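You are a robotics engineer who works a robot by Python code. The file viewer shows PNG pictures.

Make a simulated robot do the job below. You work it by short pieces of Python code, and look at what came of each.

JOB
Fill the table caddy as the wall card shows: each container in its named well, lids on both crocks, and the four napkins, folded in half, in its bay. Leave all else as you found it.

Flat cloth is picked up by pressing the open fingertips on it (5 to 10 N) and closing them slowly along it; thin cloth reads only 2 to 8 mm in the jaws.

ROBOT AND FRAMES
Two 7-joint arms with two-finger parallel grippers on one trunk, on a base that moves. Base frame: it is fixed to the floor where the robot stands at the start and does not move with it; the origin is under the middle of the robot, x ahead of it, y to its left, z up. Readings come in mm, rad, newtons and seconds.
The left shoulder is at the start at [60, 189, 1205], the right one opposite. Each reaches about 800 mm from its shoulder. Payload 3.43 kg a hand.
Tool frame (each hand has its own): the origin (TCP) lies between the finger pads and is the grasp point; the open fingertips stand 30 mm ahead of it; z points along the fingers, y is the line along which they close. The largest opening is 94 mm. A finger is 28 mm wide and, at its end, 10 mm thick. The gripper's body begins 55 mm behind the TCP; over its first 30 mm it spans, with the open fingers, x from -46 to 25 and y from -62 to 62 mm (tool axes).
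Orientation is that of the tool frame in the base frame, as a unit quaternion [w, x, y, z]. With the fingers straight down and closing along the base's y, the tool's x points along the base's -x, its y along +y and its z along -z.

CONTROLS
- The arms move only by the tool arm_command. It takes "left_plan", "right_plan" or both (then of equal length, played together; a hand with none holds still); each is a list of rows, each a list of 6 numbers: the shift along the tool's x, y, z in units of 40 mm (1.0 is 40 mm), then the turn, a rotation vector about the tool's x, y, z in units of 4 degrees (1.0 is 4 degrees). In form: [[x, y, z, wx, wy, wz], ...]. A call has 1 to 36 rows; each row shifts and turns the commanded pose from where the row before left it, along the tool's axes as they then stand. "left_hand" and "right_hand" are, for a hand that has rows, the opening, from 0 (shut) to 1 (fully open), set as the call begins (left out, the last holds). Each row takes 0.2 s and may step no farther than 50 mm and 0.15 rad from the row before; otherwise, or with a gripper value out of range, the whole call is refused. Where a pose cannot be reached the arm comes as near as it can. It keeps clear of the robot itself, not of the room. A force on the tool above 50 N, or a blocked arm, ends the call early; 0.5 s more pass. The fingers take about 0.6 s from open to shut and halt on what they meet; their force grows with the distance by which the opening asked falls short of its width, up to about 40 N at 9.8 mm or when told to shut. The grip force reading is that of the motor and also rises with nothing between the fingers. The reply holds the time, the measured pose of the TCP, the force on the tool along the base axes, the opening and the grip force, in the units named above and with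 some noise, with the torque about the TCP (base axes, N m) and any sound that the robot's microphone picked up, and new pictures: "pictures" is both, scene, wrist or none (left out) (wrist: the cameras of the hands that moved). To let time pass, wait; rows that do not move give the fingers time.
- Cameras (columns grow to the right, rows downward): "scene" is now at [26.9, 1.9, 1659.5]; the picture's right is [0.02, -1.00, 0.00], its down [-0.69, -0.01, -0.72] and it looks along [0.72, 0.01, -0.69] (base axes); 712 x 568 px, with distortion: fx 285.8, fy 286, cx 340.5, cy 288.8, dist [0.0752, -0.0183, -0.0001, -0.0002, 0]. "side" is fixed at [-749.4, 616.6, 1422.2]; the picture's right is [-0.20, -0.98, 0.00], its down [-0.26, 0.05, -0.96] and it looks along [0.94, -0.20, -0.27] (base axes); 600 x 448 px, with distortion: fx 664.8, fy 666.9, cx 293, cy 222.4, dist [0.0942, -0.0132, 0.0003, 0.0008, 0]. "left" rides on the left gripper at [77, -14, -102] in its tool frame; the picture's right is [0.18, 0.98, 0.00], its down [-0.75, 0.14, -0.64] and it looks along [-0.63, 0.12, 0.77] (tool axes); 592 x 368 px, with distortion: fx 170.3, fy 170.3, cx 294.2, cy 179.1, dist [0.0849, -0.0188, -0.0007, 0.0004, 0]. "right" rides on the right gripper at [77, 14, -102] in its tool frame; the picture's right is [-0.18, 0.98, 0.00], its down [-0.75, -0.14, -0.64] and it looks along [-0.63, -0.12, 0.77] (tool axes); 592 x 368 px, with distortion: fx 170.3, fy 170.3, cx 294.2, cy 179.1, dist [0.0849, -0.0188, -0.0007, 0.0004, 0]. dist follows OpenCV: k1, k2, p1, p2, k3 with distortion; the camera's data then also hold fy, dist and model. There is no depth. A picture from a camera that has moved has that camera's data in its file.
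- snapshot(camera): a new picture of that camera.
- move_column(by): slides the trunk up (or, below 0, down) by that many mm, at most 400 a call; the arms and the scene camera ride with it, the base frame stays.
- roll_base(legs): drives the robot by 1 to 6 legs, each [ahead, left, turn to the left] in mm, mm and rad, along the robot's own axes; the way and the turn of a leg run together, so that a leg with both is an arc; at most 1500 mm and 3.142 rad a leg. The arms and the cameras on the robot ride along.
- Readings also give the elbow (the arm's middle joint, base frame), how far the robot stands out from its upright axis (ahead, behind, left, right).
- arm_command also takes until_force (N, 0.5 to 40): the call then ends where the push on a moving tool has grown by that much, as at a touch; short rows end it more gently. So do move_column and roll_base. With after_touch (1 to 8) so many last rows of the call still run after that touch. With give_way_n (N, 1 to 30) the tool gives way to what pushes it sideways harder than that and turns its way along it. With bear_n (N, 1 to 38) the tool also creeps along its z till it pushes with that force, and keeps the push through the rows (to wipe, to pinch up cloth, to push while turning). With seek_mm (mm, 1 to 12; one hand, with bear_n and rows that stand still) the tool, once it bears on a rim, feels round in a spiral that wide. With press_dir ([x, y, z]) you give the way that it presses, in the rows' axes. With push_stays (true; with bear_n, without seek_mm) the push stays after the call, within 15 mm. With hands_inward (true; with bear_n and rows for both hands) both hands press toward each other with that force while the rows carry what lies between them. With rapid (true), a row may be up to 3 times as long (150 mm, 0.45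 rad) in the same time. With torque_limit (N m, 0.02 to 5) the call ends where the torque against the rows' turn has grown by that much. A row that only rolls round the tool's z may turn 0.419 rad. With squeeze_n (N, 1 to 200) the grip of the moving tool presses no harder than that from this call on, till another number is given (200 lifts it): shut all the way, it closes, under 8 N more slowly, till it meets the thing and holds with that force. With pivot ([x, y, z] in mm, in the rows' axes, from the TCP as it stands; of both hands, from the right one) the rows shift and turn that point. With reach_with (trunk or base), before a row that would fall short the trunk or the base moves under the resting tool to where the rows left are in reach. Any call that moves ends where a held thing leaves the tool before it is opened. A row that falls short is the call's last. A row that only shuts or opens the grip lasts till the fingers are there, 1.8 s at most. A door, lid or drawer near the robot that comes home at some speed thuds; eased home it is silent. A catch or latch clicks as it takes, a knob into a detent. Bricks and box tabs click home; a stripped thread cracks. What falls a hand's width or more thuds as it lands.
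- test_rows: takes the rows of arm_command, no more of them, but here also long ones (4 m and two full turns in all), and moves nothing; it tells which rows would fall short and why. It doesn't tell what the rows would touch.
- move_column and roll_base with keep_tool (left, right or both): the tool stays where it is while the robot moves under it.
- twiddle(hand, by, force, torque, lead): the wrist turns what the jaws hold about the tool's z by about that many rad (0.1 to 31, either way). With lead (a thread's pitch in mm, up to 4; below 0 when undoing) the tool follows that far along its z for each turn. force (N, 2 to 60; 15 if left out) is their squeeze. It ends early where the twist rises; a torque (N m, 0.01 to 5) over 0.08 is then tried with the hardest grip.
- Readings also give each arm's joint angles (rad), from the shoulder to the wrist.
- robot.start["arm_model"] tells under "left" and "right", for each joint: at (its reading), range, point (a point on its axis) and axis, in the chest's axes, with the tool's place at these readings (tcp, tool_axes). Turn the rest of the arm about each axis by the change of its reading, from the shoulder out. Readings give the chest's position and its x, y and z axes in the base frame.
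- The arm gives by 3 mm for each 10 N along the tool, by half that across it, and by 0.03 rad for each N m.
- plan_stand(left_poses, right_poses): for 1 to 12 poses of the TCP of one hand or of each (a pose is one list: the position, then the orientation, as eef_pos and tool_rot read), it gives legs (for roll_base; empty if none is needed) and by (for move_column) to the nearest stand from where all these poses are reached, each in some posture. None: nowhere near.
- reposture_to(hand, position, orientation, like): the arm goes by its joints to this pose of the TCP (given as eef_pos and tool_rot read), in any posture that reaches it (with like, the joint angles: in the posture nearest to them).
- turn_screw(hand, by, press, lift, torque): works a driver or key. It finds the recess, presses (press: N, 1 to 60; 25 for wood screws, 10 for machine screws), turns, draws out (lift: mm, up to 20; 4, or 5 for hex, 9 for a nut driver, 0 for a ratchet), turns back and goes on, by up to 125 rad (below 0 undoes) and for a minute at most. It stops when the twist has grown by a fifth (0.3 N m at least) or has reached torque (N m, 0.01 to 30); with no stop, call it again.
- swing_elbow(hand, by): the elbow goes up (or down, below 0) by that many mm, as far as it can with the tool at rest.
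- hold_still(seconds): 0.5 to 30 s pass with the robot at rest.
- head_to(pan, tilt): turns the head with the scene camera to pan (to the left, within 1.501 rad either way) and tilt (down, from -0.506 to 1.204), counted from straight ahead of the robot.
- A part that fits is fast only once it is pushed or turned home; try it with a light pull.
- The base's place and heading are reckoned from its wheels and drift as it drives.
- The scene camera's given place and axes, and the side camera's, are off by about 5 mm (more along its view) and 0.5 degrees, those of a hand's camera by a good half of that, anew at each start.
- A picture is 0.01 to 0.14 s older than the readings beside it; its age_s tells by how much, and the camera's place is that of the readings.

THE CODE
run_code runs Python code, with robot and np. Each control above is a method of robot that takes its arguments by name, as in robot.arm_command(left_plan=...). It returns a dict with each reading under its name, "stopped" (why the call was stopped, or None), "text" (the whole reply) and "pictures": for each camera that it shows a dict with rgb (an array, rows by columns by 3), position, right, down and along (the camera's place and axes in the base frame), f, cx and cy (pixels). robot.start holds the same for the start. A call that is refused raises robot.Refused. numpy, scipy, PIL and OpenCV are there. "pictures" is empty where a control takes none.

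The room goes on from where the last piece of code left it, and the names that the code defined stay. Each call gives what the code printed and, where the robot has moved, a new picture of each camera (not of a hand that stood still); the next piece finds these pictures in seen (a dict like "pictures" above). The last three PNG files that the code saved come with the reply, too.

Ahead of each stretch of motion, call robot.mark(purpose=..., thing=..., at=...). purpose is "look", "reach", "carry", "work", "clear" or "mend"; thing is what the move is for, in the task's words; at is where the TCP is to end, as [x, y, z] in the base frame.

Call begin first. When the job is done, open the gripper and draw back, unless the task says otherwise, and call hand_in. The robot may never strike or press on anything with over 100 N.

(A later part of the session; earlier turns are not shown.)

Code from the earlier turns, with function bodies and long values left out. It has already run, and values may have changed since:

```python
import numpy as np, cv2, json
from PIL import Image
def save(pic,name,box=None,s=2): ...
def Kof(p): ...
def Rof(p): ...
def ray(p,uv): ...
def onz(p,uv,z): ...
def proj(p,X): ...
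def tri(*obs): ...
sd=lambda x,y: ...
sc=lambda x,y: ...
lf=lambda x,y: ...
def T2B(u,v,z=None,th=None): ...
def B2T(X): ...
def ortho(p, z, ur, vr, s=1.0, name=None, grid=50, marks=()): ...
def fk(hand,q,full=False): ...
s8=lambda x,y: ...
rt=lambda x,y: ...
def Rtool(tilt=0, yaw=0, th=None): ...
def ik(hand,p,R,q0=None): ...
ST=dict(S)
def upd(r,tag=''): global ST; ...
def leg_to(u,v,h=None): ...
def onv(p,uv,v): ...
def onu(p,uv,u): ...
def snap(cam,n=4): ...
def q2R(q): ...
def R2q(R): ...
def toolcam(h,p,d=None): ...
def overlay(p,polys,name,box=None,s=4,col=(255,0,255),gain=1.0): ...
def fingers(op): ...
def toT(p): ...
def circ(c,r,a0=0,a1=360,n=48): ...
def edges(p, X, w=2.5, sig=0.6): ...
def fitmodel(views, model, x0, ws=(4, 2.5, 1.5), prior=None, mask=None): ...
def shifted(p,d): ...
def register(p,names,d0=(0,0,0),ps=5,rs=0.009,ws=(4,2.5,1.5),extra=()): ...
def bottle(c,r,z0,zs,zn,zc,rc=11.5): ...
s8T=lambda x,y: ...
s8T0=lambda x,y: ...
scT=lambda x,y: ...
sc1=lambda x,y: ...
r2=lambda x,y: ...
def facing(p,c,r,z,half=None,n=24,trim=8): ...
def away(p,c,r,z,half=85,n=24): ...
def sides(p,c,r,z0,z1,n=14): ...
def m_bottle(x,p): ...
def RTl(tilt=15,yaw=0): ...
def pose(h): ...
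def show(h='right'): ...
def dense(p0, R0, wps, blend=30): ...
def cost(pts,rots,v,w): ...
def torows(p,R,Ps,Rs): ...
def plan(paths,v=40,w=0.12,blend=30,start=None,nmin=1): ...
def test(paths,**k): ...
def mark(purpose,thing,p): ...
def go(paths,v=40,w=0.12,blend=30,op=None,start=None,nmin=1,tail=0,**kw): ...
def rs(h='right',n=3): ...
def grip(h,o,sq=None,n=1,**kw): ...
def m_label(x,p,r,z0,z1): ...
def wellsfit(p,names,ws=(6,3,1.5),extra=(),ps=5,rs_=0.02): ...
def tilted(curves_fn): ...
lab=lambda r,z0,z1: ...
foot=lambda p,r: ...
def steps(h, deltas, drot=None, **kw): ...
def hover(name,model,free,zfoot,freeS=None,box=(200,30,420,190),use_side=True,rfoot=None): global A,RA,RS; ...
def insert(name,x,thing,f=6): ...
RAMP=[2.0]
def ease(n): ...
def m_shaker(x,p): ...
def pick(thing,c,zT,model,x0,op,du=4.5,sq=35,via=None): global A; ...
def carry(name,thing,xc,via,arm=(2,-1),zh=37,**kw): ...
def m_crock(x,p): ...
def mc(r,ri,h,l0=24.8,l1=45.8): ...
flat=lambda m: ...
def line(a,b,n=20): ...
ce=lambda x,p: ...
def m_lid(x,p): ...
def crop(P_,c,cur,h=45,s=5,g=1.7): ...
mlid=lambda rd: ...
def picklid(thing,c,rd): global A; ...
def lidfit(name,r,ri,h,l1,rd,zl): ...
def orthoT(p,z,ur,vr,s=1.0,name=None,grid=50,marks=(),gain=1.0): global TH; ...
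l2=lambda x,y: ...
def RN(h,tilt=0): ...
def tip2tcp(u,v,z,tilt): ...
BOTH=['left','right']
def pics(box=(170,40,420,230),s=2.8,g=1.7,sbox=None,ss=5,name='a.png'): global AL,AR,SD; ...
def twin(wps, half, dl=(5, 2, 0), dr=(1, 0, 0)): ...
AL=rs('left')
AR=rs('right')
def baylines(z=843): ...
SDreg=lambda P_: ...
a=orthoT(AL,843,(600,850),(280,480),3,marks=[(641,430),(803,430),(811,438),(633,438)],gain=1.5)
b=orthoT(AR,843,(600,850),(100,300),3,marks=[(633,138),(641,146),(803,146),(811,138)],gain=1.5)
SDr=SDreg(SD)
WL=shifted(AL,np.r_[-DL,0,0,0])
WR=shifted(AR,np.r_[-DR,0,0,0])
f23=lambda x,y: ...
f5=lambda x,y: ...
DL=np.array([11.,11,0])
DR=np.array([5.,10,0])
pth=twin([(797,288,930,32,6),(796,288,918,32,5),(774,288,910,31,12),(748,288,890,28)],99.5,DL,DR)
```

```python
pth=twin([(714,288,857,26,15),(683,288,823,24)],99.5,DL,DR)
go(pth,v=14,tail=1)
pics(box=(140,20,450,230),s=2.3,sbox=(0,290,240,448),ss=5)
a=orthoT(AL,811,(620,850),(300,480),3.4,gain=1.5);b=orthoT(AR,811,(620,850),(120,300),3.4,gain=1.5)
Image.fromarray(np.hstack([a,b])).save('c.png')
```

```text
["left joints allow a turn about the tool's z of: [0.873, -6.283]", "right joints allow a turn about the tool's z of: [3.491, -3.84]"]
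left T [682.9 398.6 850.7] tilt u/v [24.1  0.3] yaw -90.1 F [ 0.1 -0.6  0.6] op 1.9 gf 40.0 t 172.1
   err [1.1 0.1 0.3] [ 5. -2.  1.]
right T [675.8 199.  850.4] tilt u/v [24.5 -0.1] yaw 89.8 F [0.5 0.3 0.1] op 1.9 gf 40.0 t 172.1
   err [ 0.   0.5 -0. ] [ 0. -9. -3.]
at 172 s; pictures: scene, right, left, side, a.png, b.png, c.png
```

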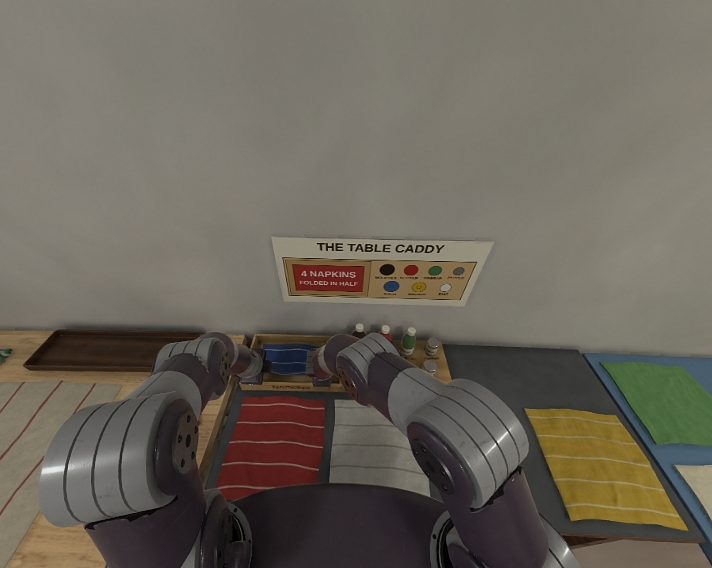

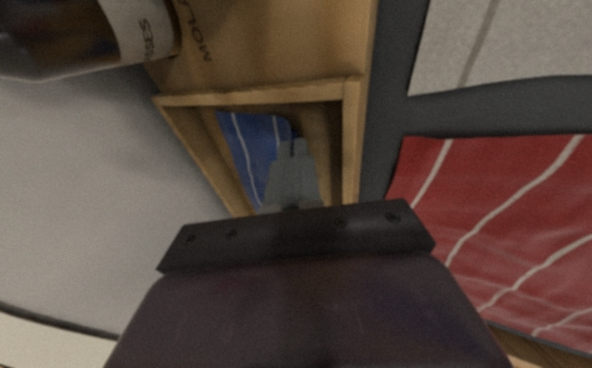

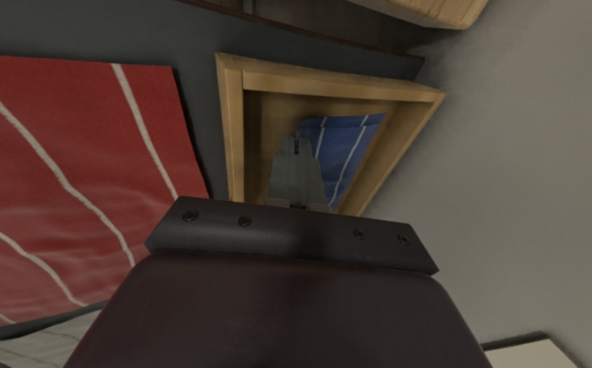

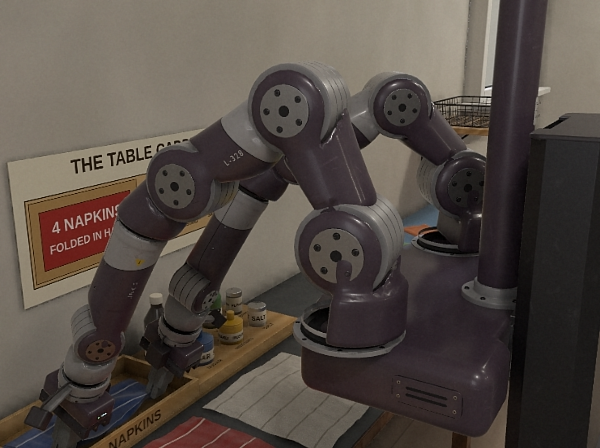

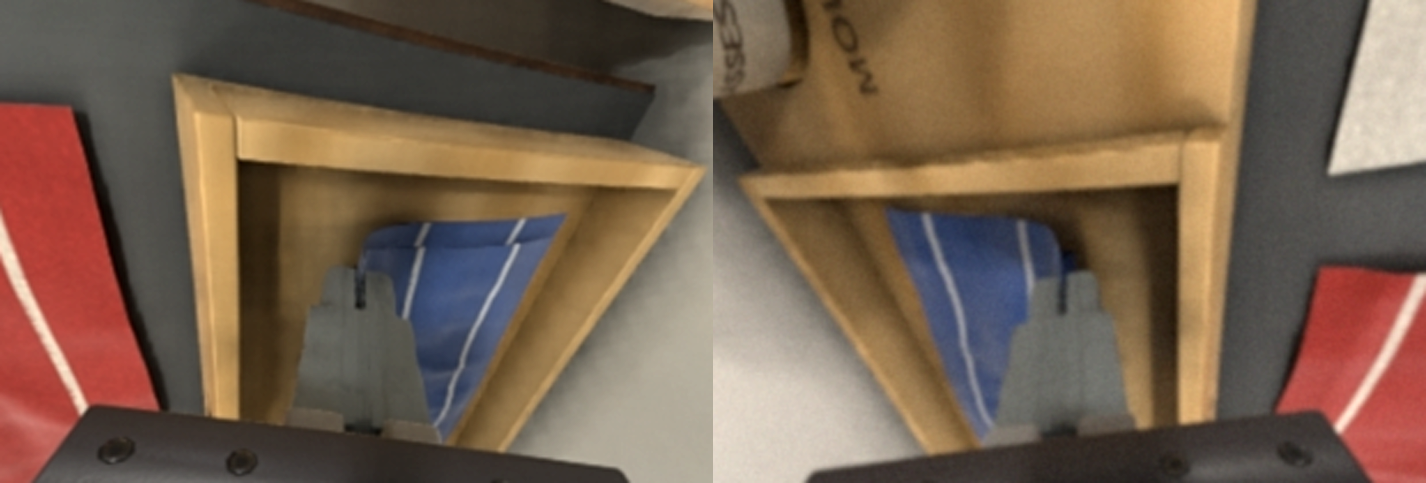

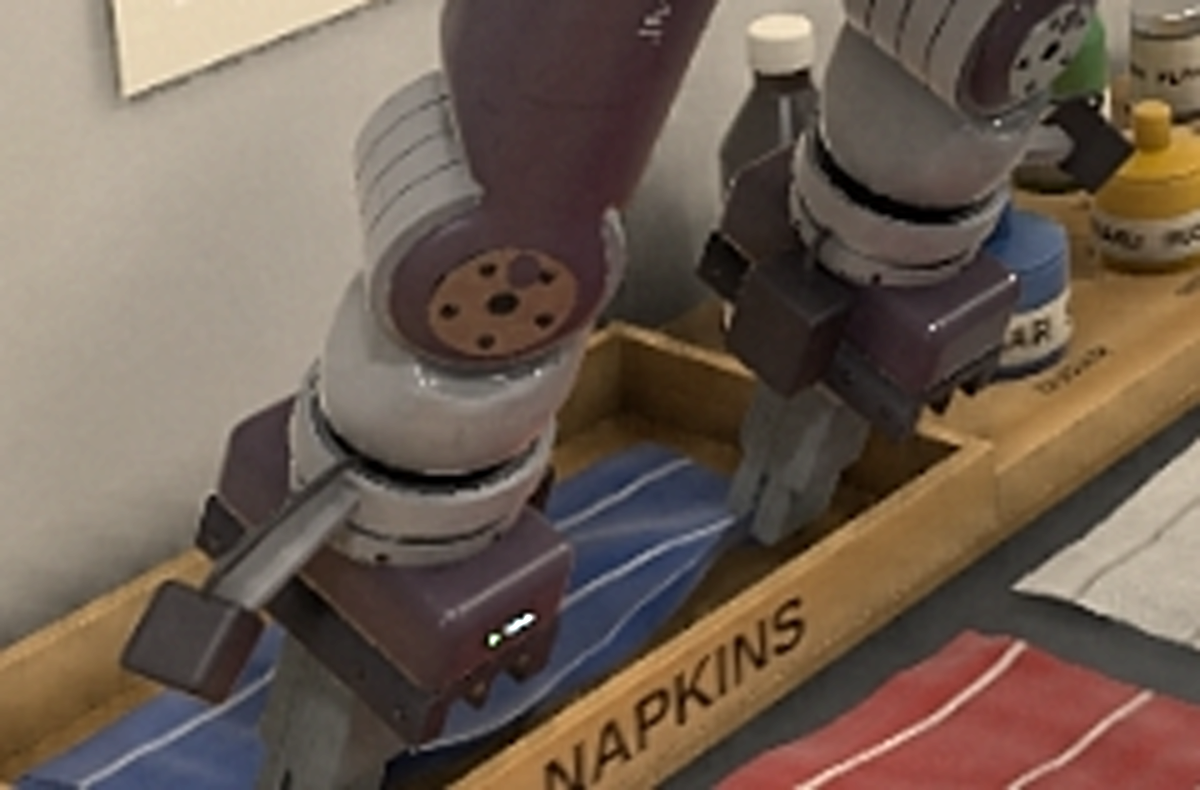

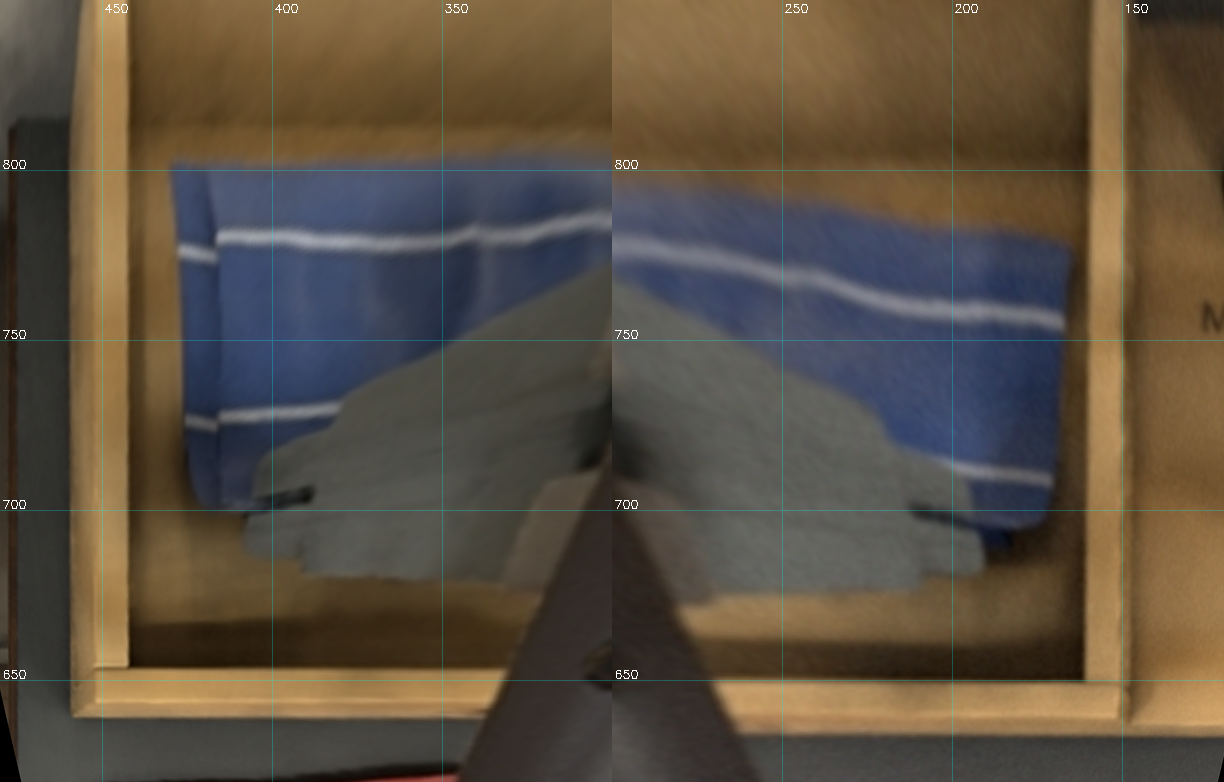

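```python
mark('clear','blue napkin',tip2tcp(630,188,905,15)+DR)
grip(BOTH,21,200)
pth=twin([(671,288,846,24,12),(640,288,905,15)],99.5,DL,DR)
RAMP[0]=3
go(pth,v=20,tail=1)
pics(box=(140,20,450,230),s=2.3,sbox=(0,290,240,448),ss=5)
a=orthoT(AL,811,(620,850),(200,480),2.5,gain=1.5);b=orthoT(AR,811,(620,850),(120,400),2.5,gain=1.5)
Image.fromarray(np.hstack([a,b])).save('c.png')
```

```text
left T [682.9 398.3 850.5] tilt u/v [24.   0.3] yaw -90.1 F [ 0.3 -0.4  0.6] op 20.8 gf 0.0 t 172.7
right T [675.9 198.7 850.3] tilt u/v [24.4 -0.1] yaw 89.8 F [0.3 0.4 0.1] op 20.8 gf 0.0 t 172.7
["left joints allow a turn about the tool's z of: [1.047, -6.283]", "right joints allow a turn about the tool's z of: [3.665, -2.618]"]
left T [642.  399.2 934.4] tilt u/v [15.3 -0.4] yaw -89.7 F [ 0.2 -0.4  0.6] op 20.8 gf 0.1 t 174.8
   err [-1.2  0.7  0.4] [-8. -5.  2.]
right T [636.4 199.1 934.4] tilt u/v [15.  0.] yaw 89.9 F [ 0.6  0.1 -0.1] op 20.8 gf 0.0 t 174.8
   err [-0.8  0.6  0.4] [ 1.  1. -1.]
at 175 s; pictures: scene, right, left, side, a.png, b.png, c.png
```

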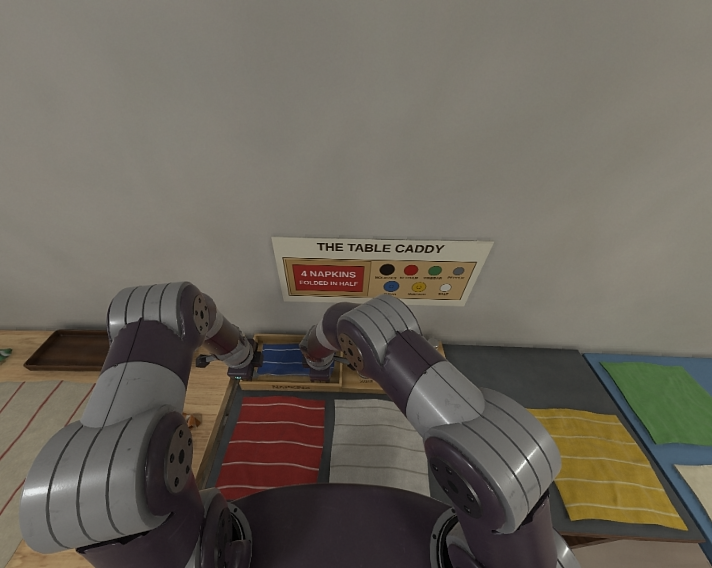

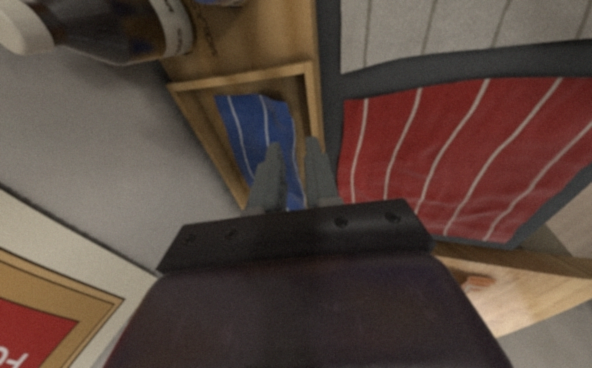

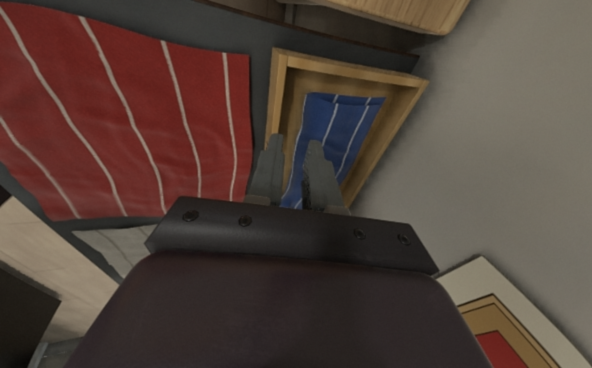

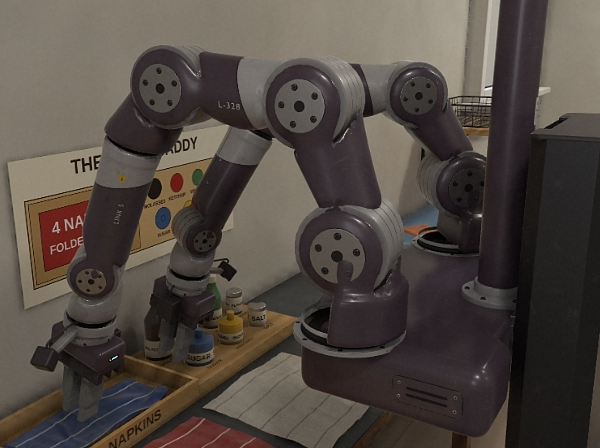

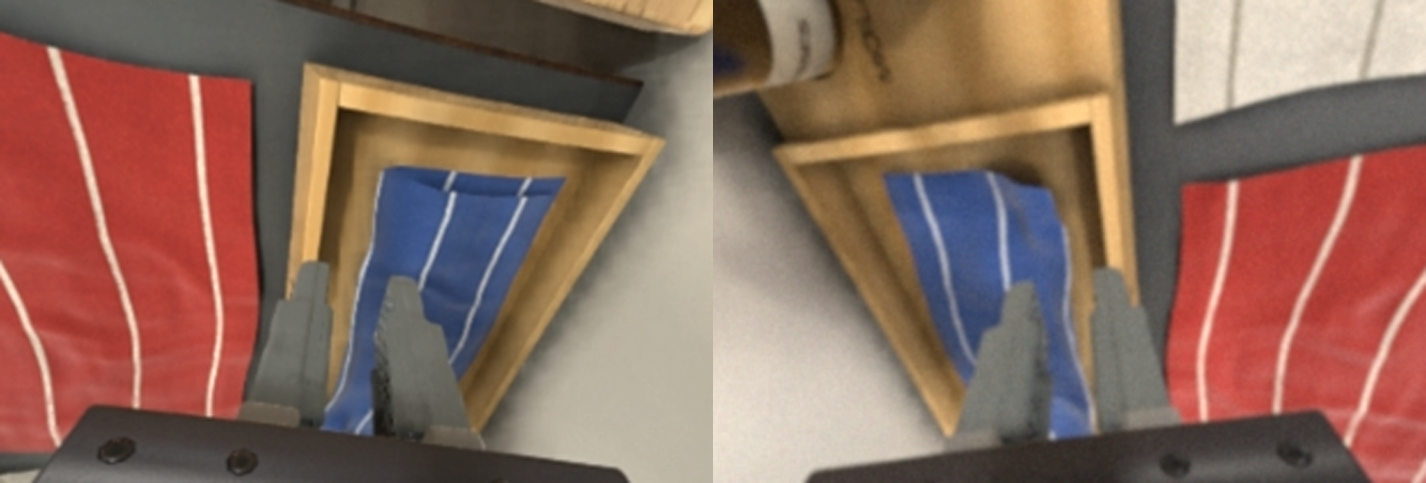

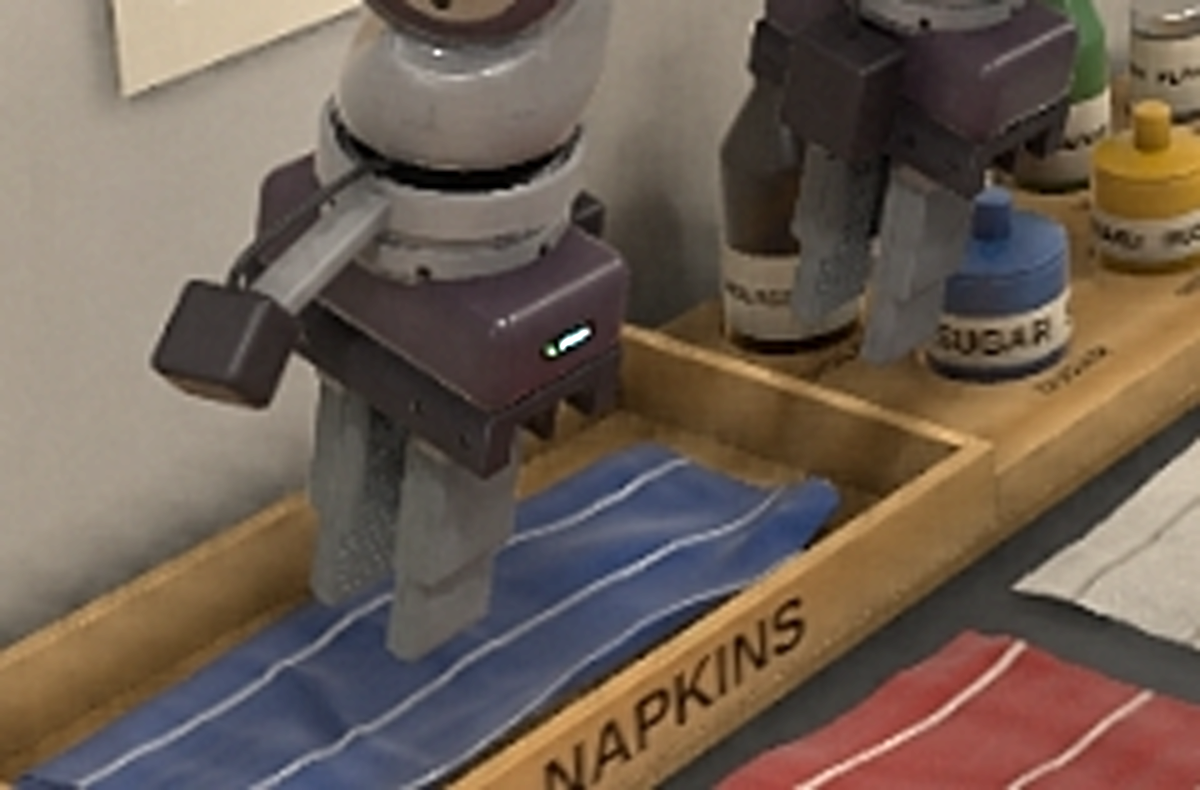

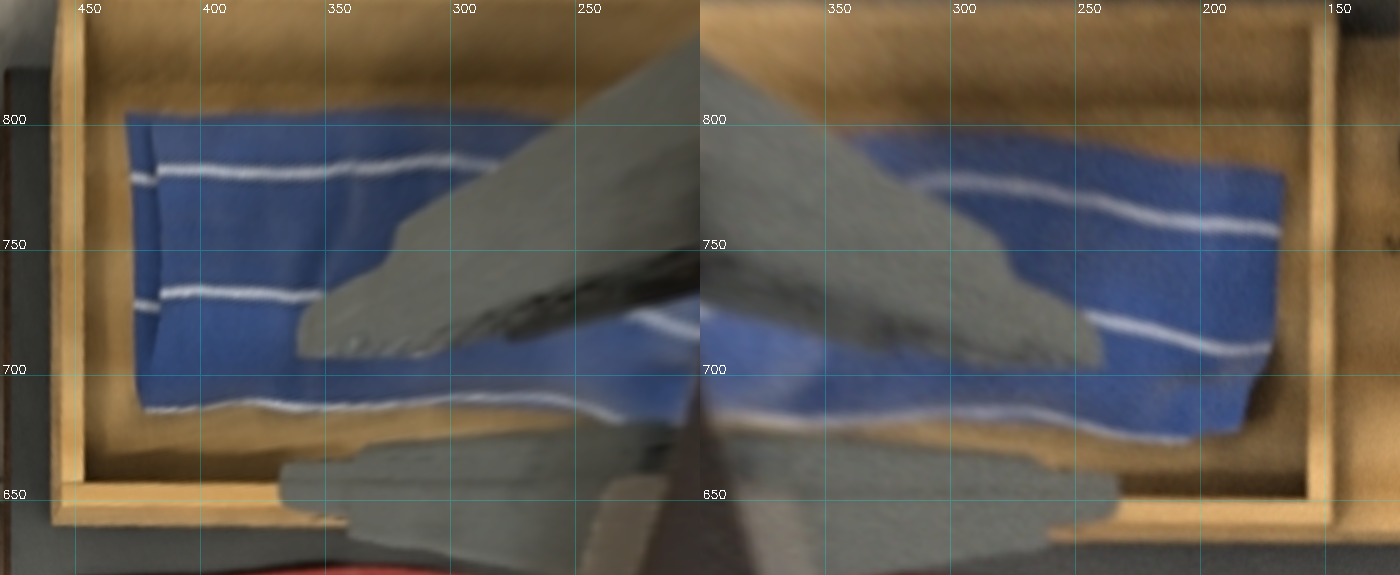

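```python
AR=rs('right',8);SD=toT(snap('side',8));SC=toT(snap('scene',8))
a=overlay(AR,[],None,(205,75,325,175),7,gain=1.9);b=overlay(SD,[],None,(115,365,185,435),10,gain=1.9)
Image.fromarray(np.hstack([a,b])).save('a.png')
WR=shifted(AR,np.r_[-5,-7,0,0,0,0]);SDr=SDreg(SD)
print('fold corner',tri((WR,f23(1048-713,188)),(SDr,((832+.5)/5-.5,290+(484+.5)/5-.5))))
print('free corner',tri((WR,f23(884-713,175)),(SDr,((648+.5)/5-.5,290+(444+.5)/5-.5))))
print('stripe end',tri((WR,f23(991-713,172)),(SDr,((783+.5)/5-.5,290+(488+.5)/5-.5))))
```

```text
fold corner (array([671.5, 174.3, 828.3]), [4.6, 4.6])
free corner (array([778. , 160.9, 808.9]), [1.4, 1.4])
stripe end (array([705.9, 165.7, 813.6]), [2.3, 2.3])
at 175 s; pictures: a.png
```

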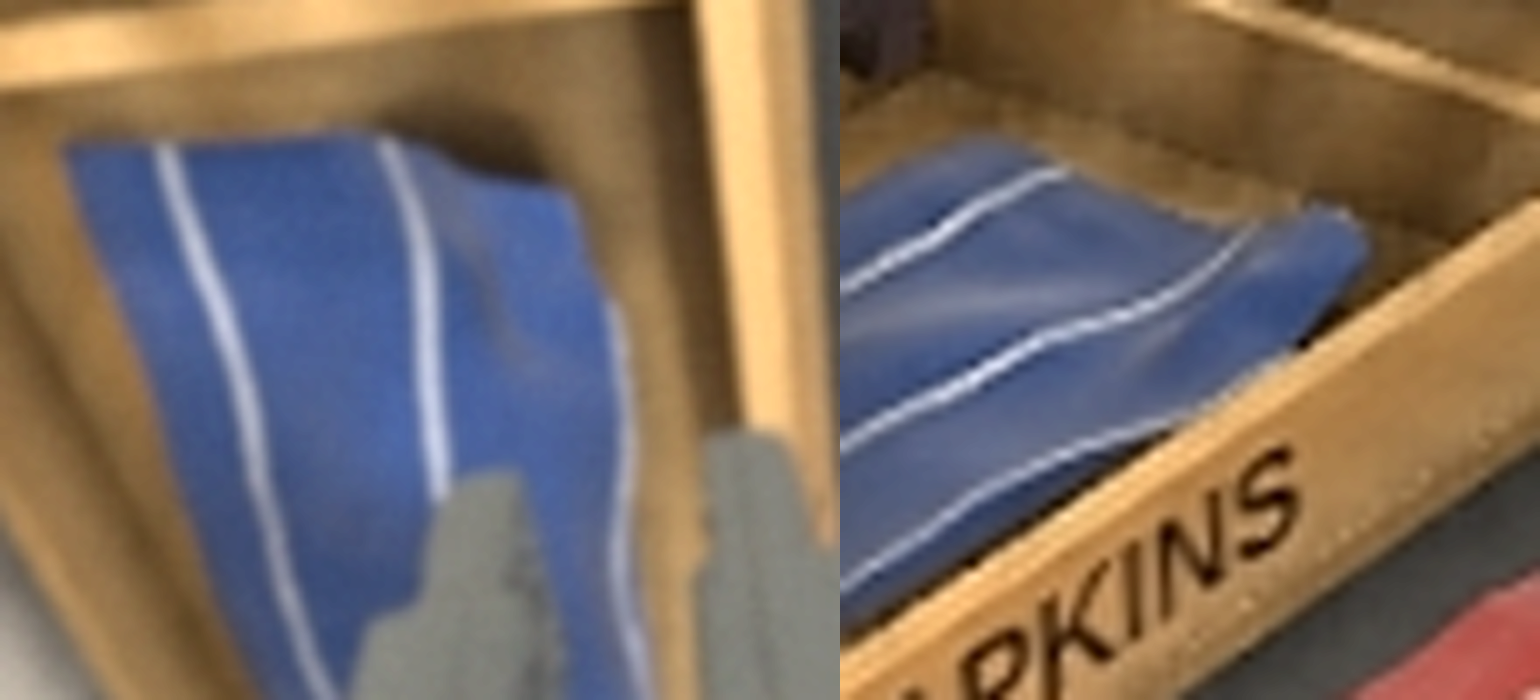

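```python
def ready(vl,vr,ul=489,ur=480,z=930,via=None):
    return {'left':[((ul,vl,z),RN('left'))],'right':[((ur,vr,z),RN('right'))]}
b=B2T(ST['robot x, y, heading'])
pth=ready(b[1]-70,b[1]-273)
for h,v_ in(('left',370),('right',170)): pth[h]=[((540,v_,935),None,60)]+pth[h]
test(pth,v=44)
mark('reach','yellow napkin',(477,-611,830))
go(pth,v=44,op={'left':46,'right':46})
r=upd(robot.roll_base(legs=[leg_to(192,-337)]),'right');print(r['stopped'],B2T(ST['robot x, y, heading']),ST['robot x, y, heading'][2])
def look(vc):
    global AL,AR
    show('left');show('right');AL=rs('left');AR=rs('right')
    Image.fromarray(np.hstack([orthoT(AL,799,(330,640),(vc-60,vc+150),3,gain=1.3),orthoT(AR,799,(330,640),(vc-150,vc+60),3,gain=1.3)])).save('a.png')
look(-510)
SD=toT(snap('side',4));overlay(SD,[],'b.png',(0,260,320,448),4,gain=1.6);
```

```text
12 rows: every row is in reach
["left joints allow a turn about the tool's z of: [0.524, -6.283]", "right joints allow a turn about the tool's z of: [6.283, -3.84]"]
left T [487.4  76.4 927.6] tilt u/v [0.  0.9] yaw -90.1 F [ 0.1 -0.4  0. ] op 45.8 gf 0.0 t 178.9
   err [-1.6  2.3 -2.4] [15. -0. -2.]
right T [ 479.2 -131.   928.5] tilt u/v [-0.1  0.1] yaw 90.3 F [ 0.3 -0.2 -0.1] op 45.8 gf 0.0 t 178.9
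   err [-0.8 -2.1 -1.5] [1. 3. 5.]
None [ 188.9 -331.8    0.8] 0.793
left T [ 482.  -402.9  927.7] tilt u/v [-0.  1.] yaw -91.4 F [ 0.3 -0.3  0.3] op 45.8 gf 0.1 t 182.3
right T [ 469.9 -610.2  928.3] tilt u/v [-0.1  0.2] yaw 89.1 F [ 0.2 -0.1 -0.3] op 45.8 gf 0.1 t 182.3
at 182 s; pictures: scene, right, left, side, a.png, b.png
```

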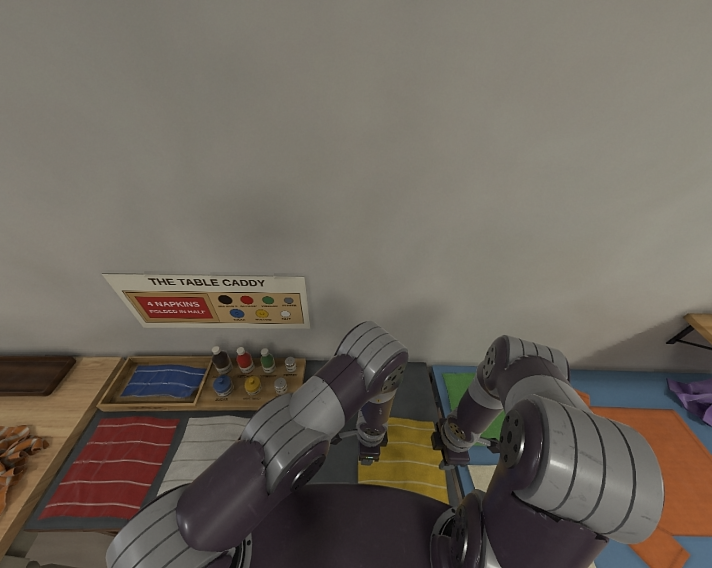

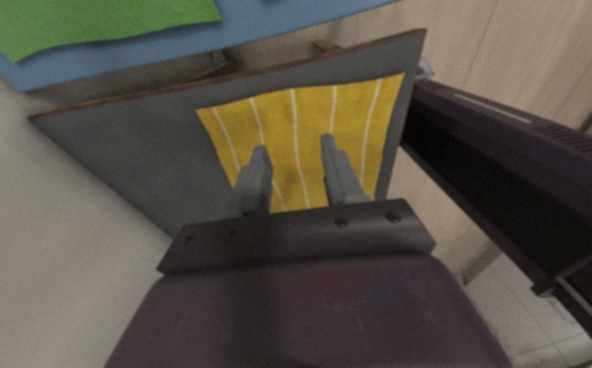

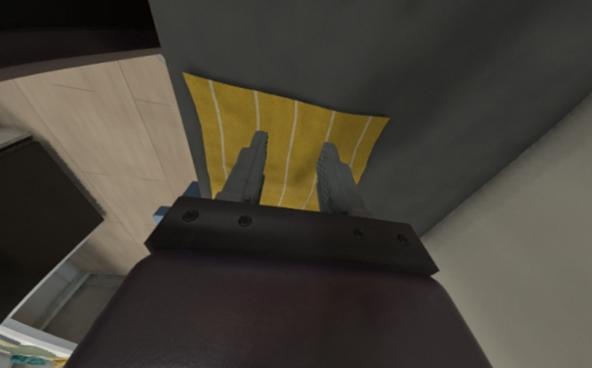

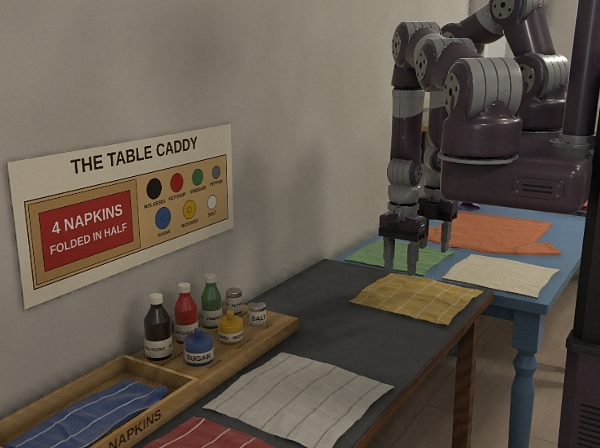

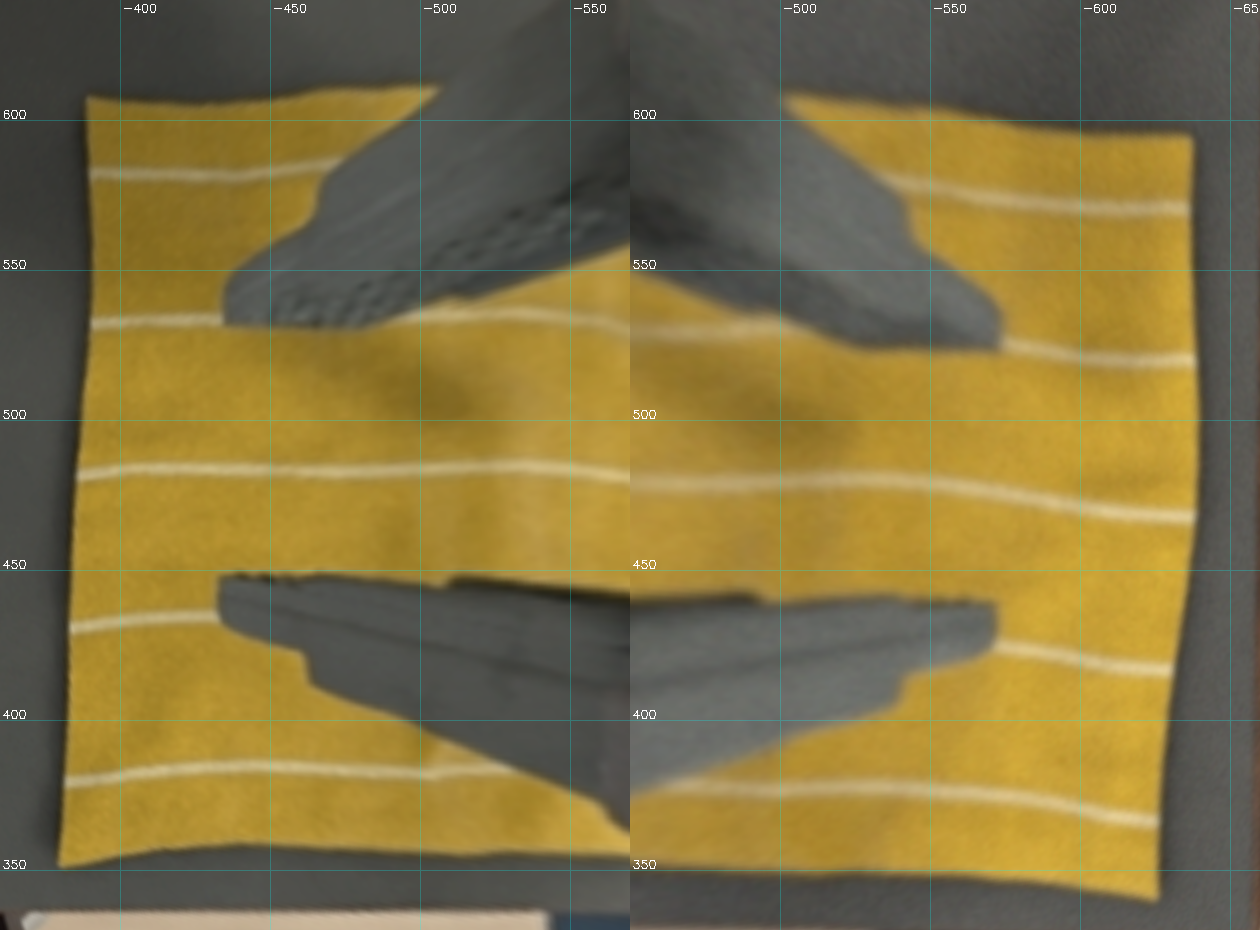

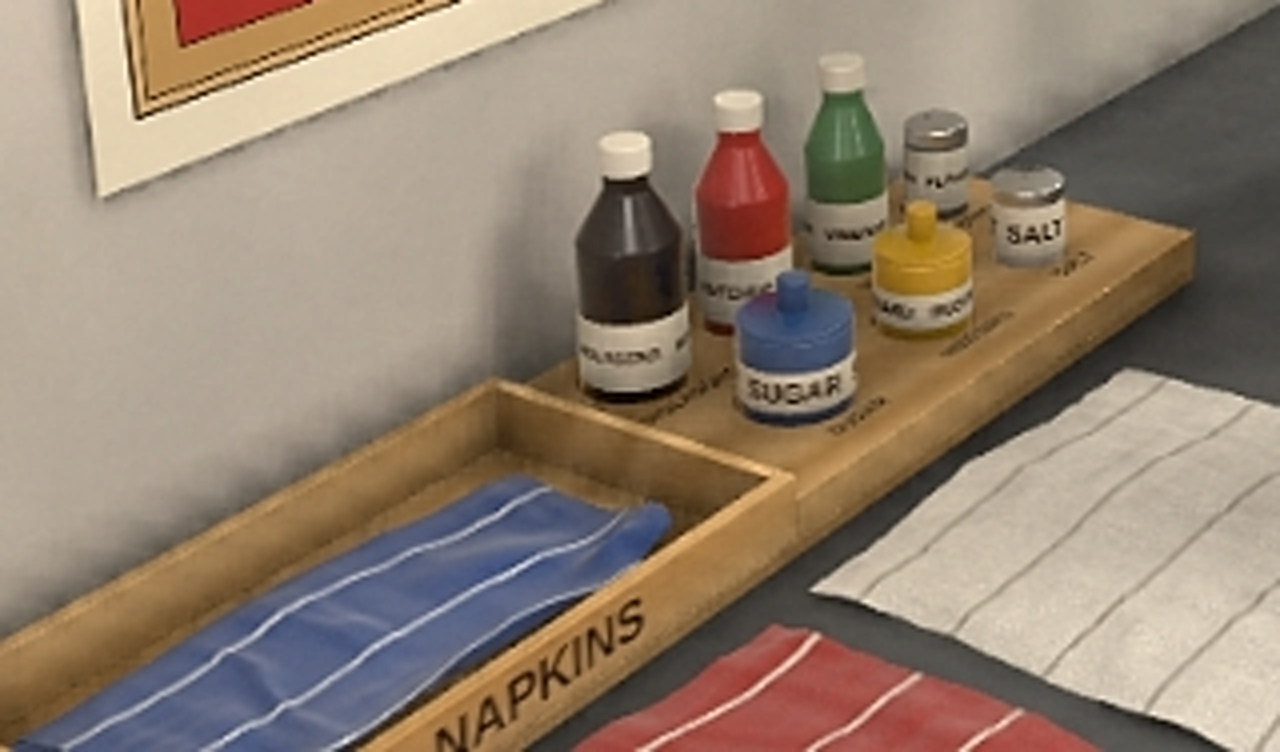

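```python
def pinch(thing,L,Rr,op=46):
    mark('reach',thing,(*Rr,830))
    go({'left':[((*L,833),RN('left'))],'right':[((*Rr,834),RN('right'))]},v=28)
    mark('work',thing,(*Rr,829))
    dl=np.r_[np.array(L)-pose('left')[0][:2],0];dr=np.r_[np.array(Rr)-pose('right')[0][:2],0]
    r=steps(BOTH,{'left':[dl]+[(0,0,0)]*6,'right':[dr]+[(0,0,0)]*6},bear_n=7)
    print(ST['left_mean force'],ST['right_mean force'])
    assert min(ST['left_ft_force'][2],ST['right_ft_force'][2])>2.5,'not bearing'
    r=steps(BOTH,[(0,0,0)]*3,bear_n=7,left_hand=0,right_hand=0,squeeze_n=7.5)
    pics()
RAMP[0]=2.5
pinch('yellow napkin',(483,-410),(470,-614))
```

```text
["left joints allow a turn about the tool's z of: [5.061, -6.283]", "right joints allow a turn about the tool's z of: [6.283, -3.84]"]
left T [ 482.8 -408.9  832.7] tilt u/v [0. 0.] yaw -90.1 F [-0.2 -0.4  0.3] op 45.8 gf 0.1 t 184.8
   err [-0.2  1.1 -0.3] [ 0.  0. -2.]
right T [ 469.7 -611.2  834.2] tilt u/v [ 0.  -0.1] yaw 90.0 F [ 0.1 -0.1 -0.2] op 45.8 gf 0.2 t 184.8
   err [-0.3  2.8  0.2] [-2. -1. -1.]
stopped: None
left T [ 482.3 -410.2  827.5] tilt u/v [0.1 0. ] yaw -90.1 F [ 1.3 -0.7  3.7] op 45.8 gf 0.0 t 186.4
   moved [-0.5 -1.3 -5.2]
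right T [ 471.1 -614.9  829.1] tilt u/v [-0.2 -0.1] yaw 90.0 F [ 1. -0.  5.] op 45.8 gf 0.0 t 186.4
   moved [ 1.4 -3.6 -5.1]
[0.29, 0.08, 5.3] [0.56, 0.43, 4.51]
stopped: None
left T [ 482.2 -410.   827.5] tilt u/v [0.1 0. ] yaw -90.0 F [ 1.  -0.5  2.9] op 1.9 gf 22.6 t 190.3
   moved [-0.1  0.2  0. ]
right T [ 469.9 -614.2  829.5] tilt u/v [0.1 0. ] yaw 89.8 F [-0.2 -0.2  2.6] op 0.0 gf 25.5 t 190.3
   moved [-1.2  0.7  0.4]
at 191 s; pictures: scene, right, left, side, a.png
```

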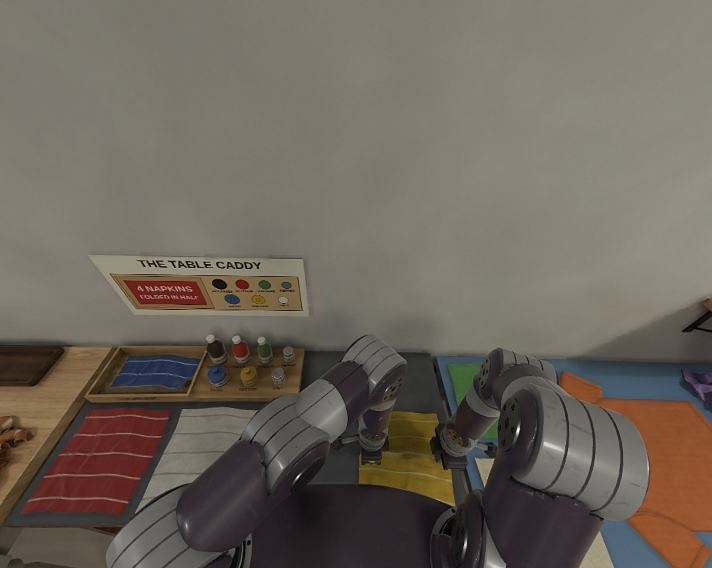

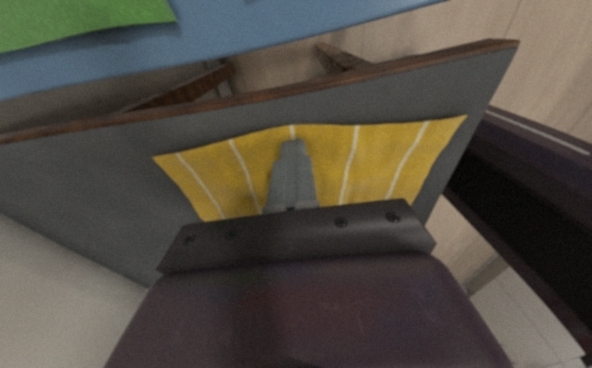

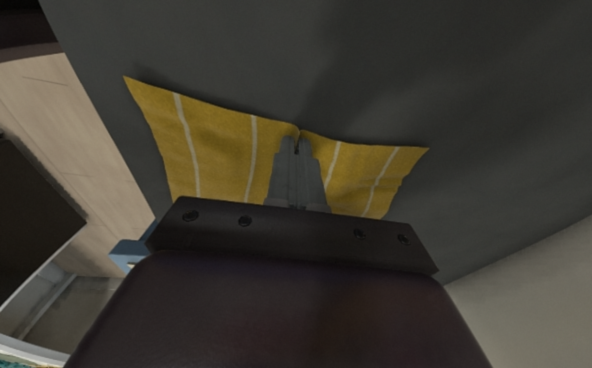

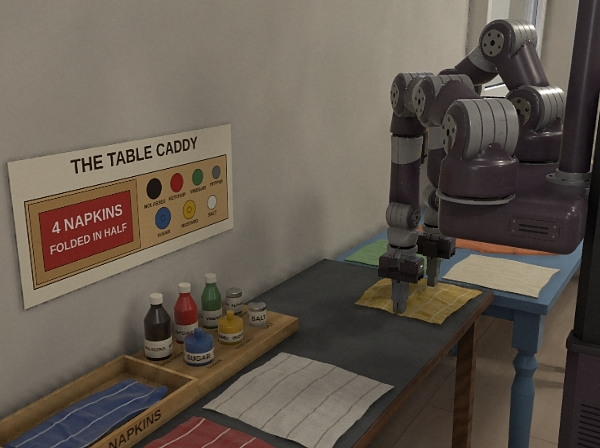

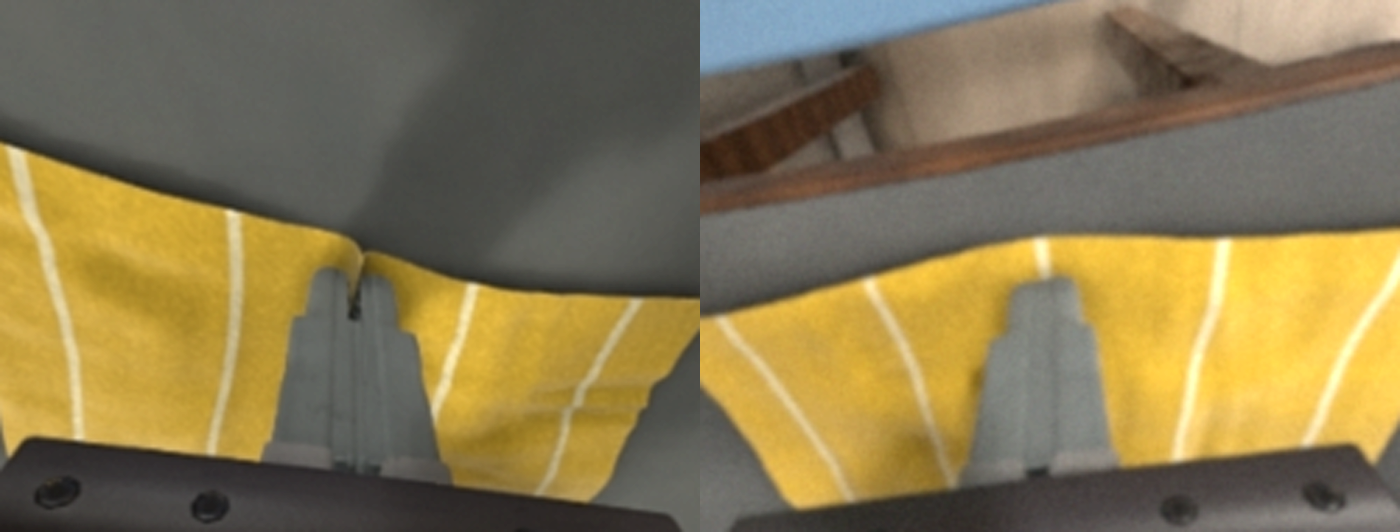

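```python
mark('mend','yellow napkin',(470,-614,829))
steps('right',[(0,0,7)])
grip('right',46,200)
steps('right',[(0,0,-4)]+[(0,0,0)]*7,bear_n=9.5);print(ST['right_mean force'])
pics()
```

```text
stopped: None
right T [ 470.3 -614.1  834.5] tilt u/v [0.2 0.1] yaw 89.9 F [ 0.3 -0.1 -0.2] op 0.0 gf 25.3 t 191.4
   moved [0.4 0.1 5. ]
right T [ 470.  -614.1  834.8] tilt u/v [0.1 0.1] yaw 89.9 F [ 0.2  0.1 -0.2] op 46.1 gf 0.1 t 191.9
stopped: stopped in row 4 (right hand): the force on the tool passed its limit at 69 N (the readings are from after the stop); the commanded pose is now the measured one
['stops so far: 1, the hardest at 69 N', 'stopped in row 4 (right hand): the force on the tool passed its limit at 69 N (the readings are from after the stop); the commanded pose is now the measured one']
right T [ 469.9 -613.6  829.1] tilt u/v [-0.3  0.1] yaw 89.6 F [-7.1 10.4 28.5] op 46.4 gf 0.0 t 193.1
   moved [-0.1  0.4 -5.7]
[-1.33, 0.68, 9.02]
at 193 s; hardest force stop 69 N; pictures: scene, right, side, a.png
```

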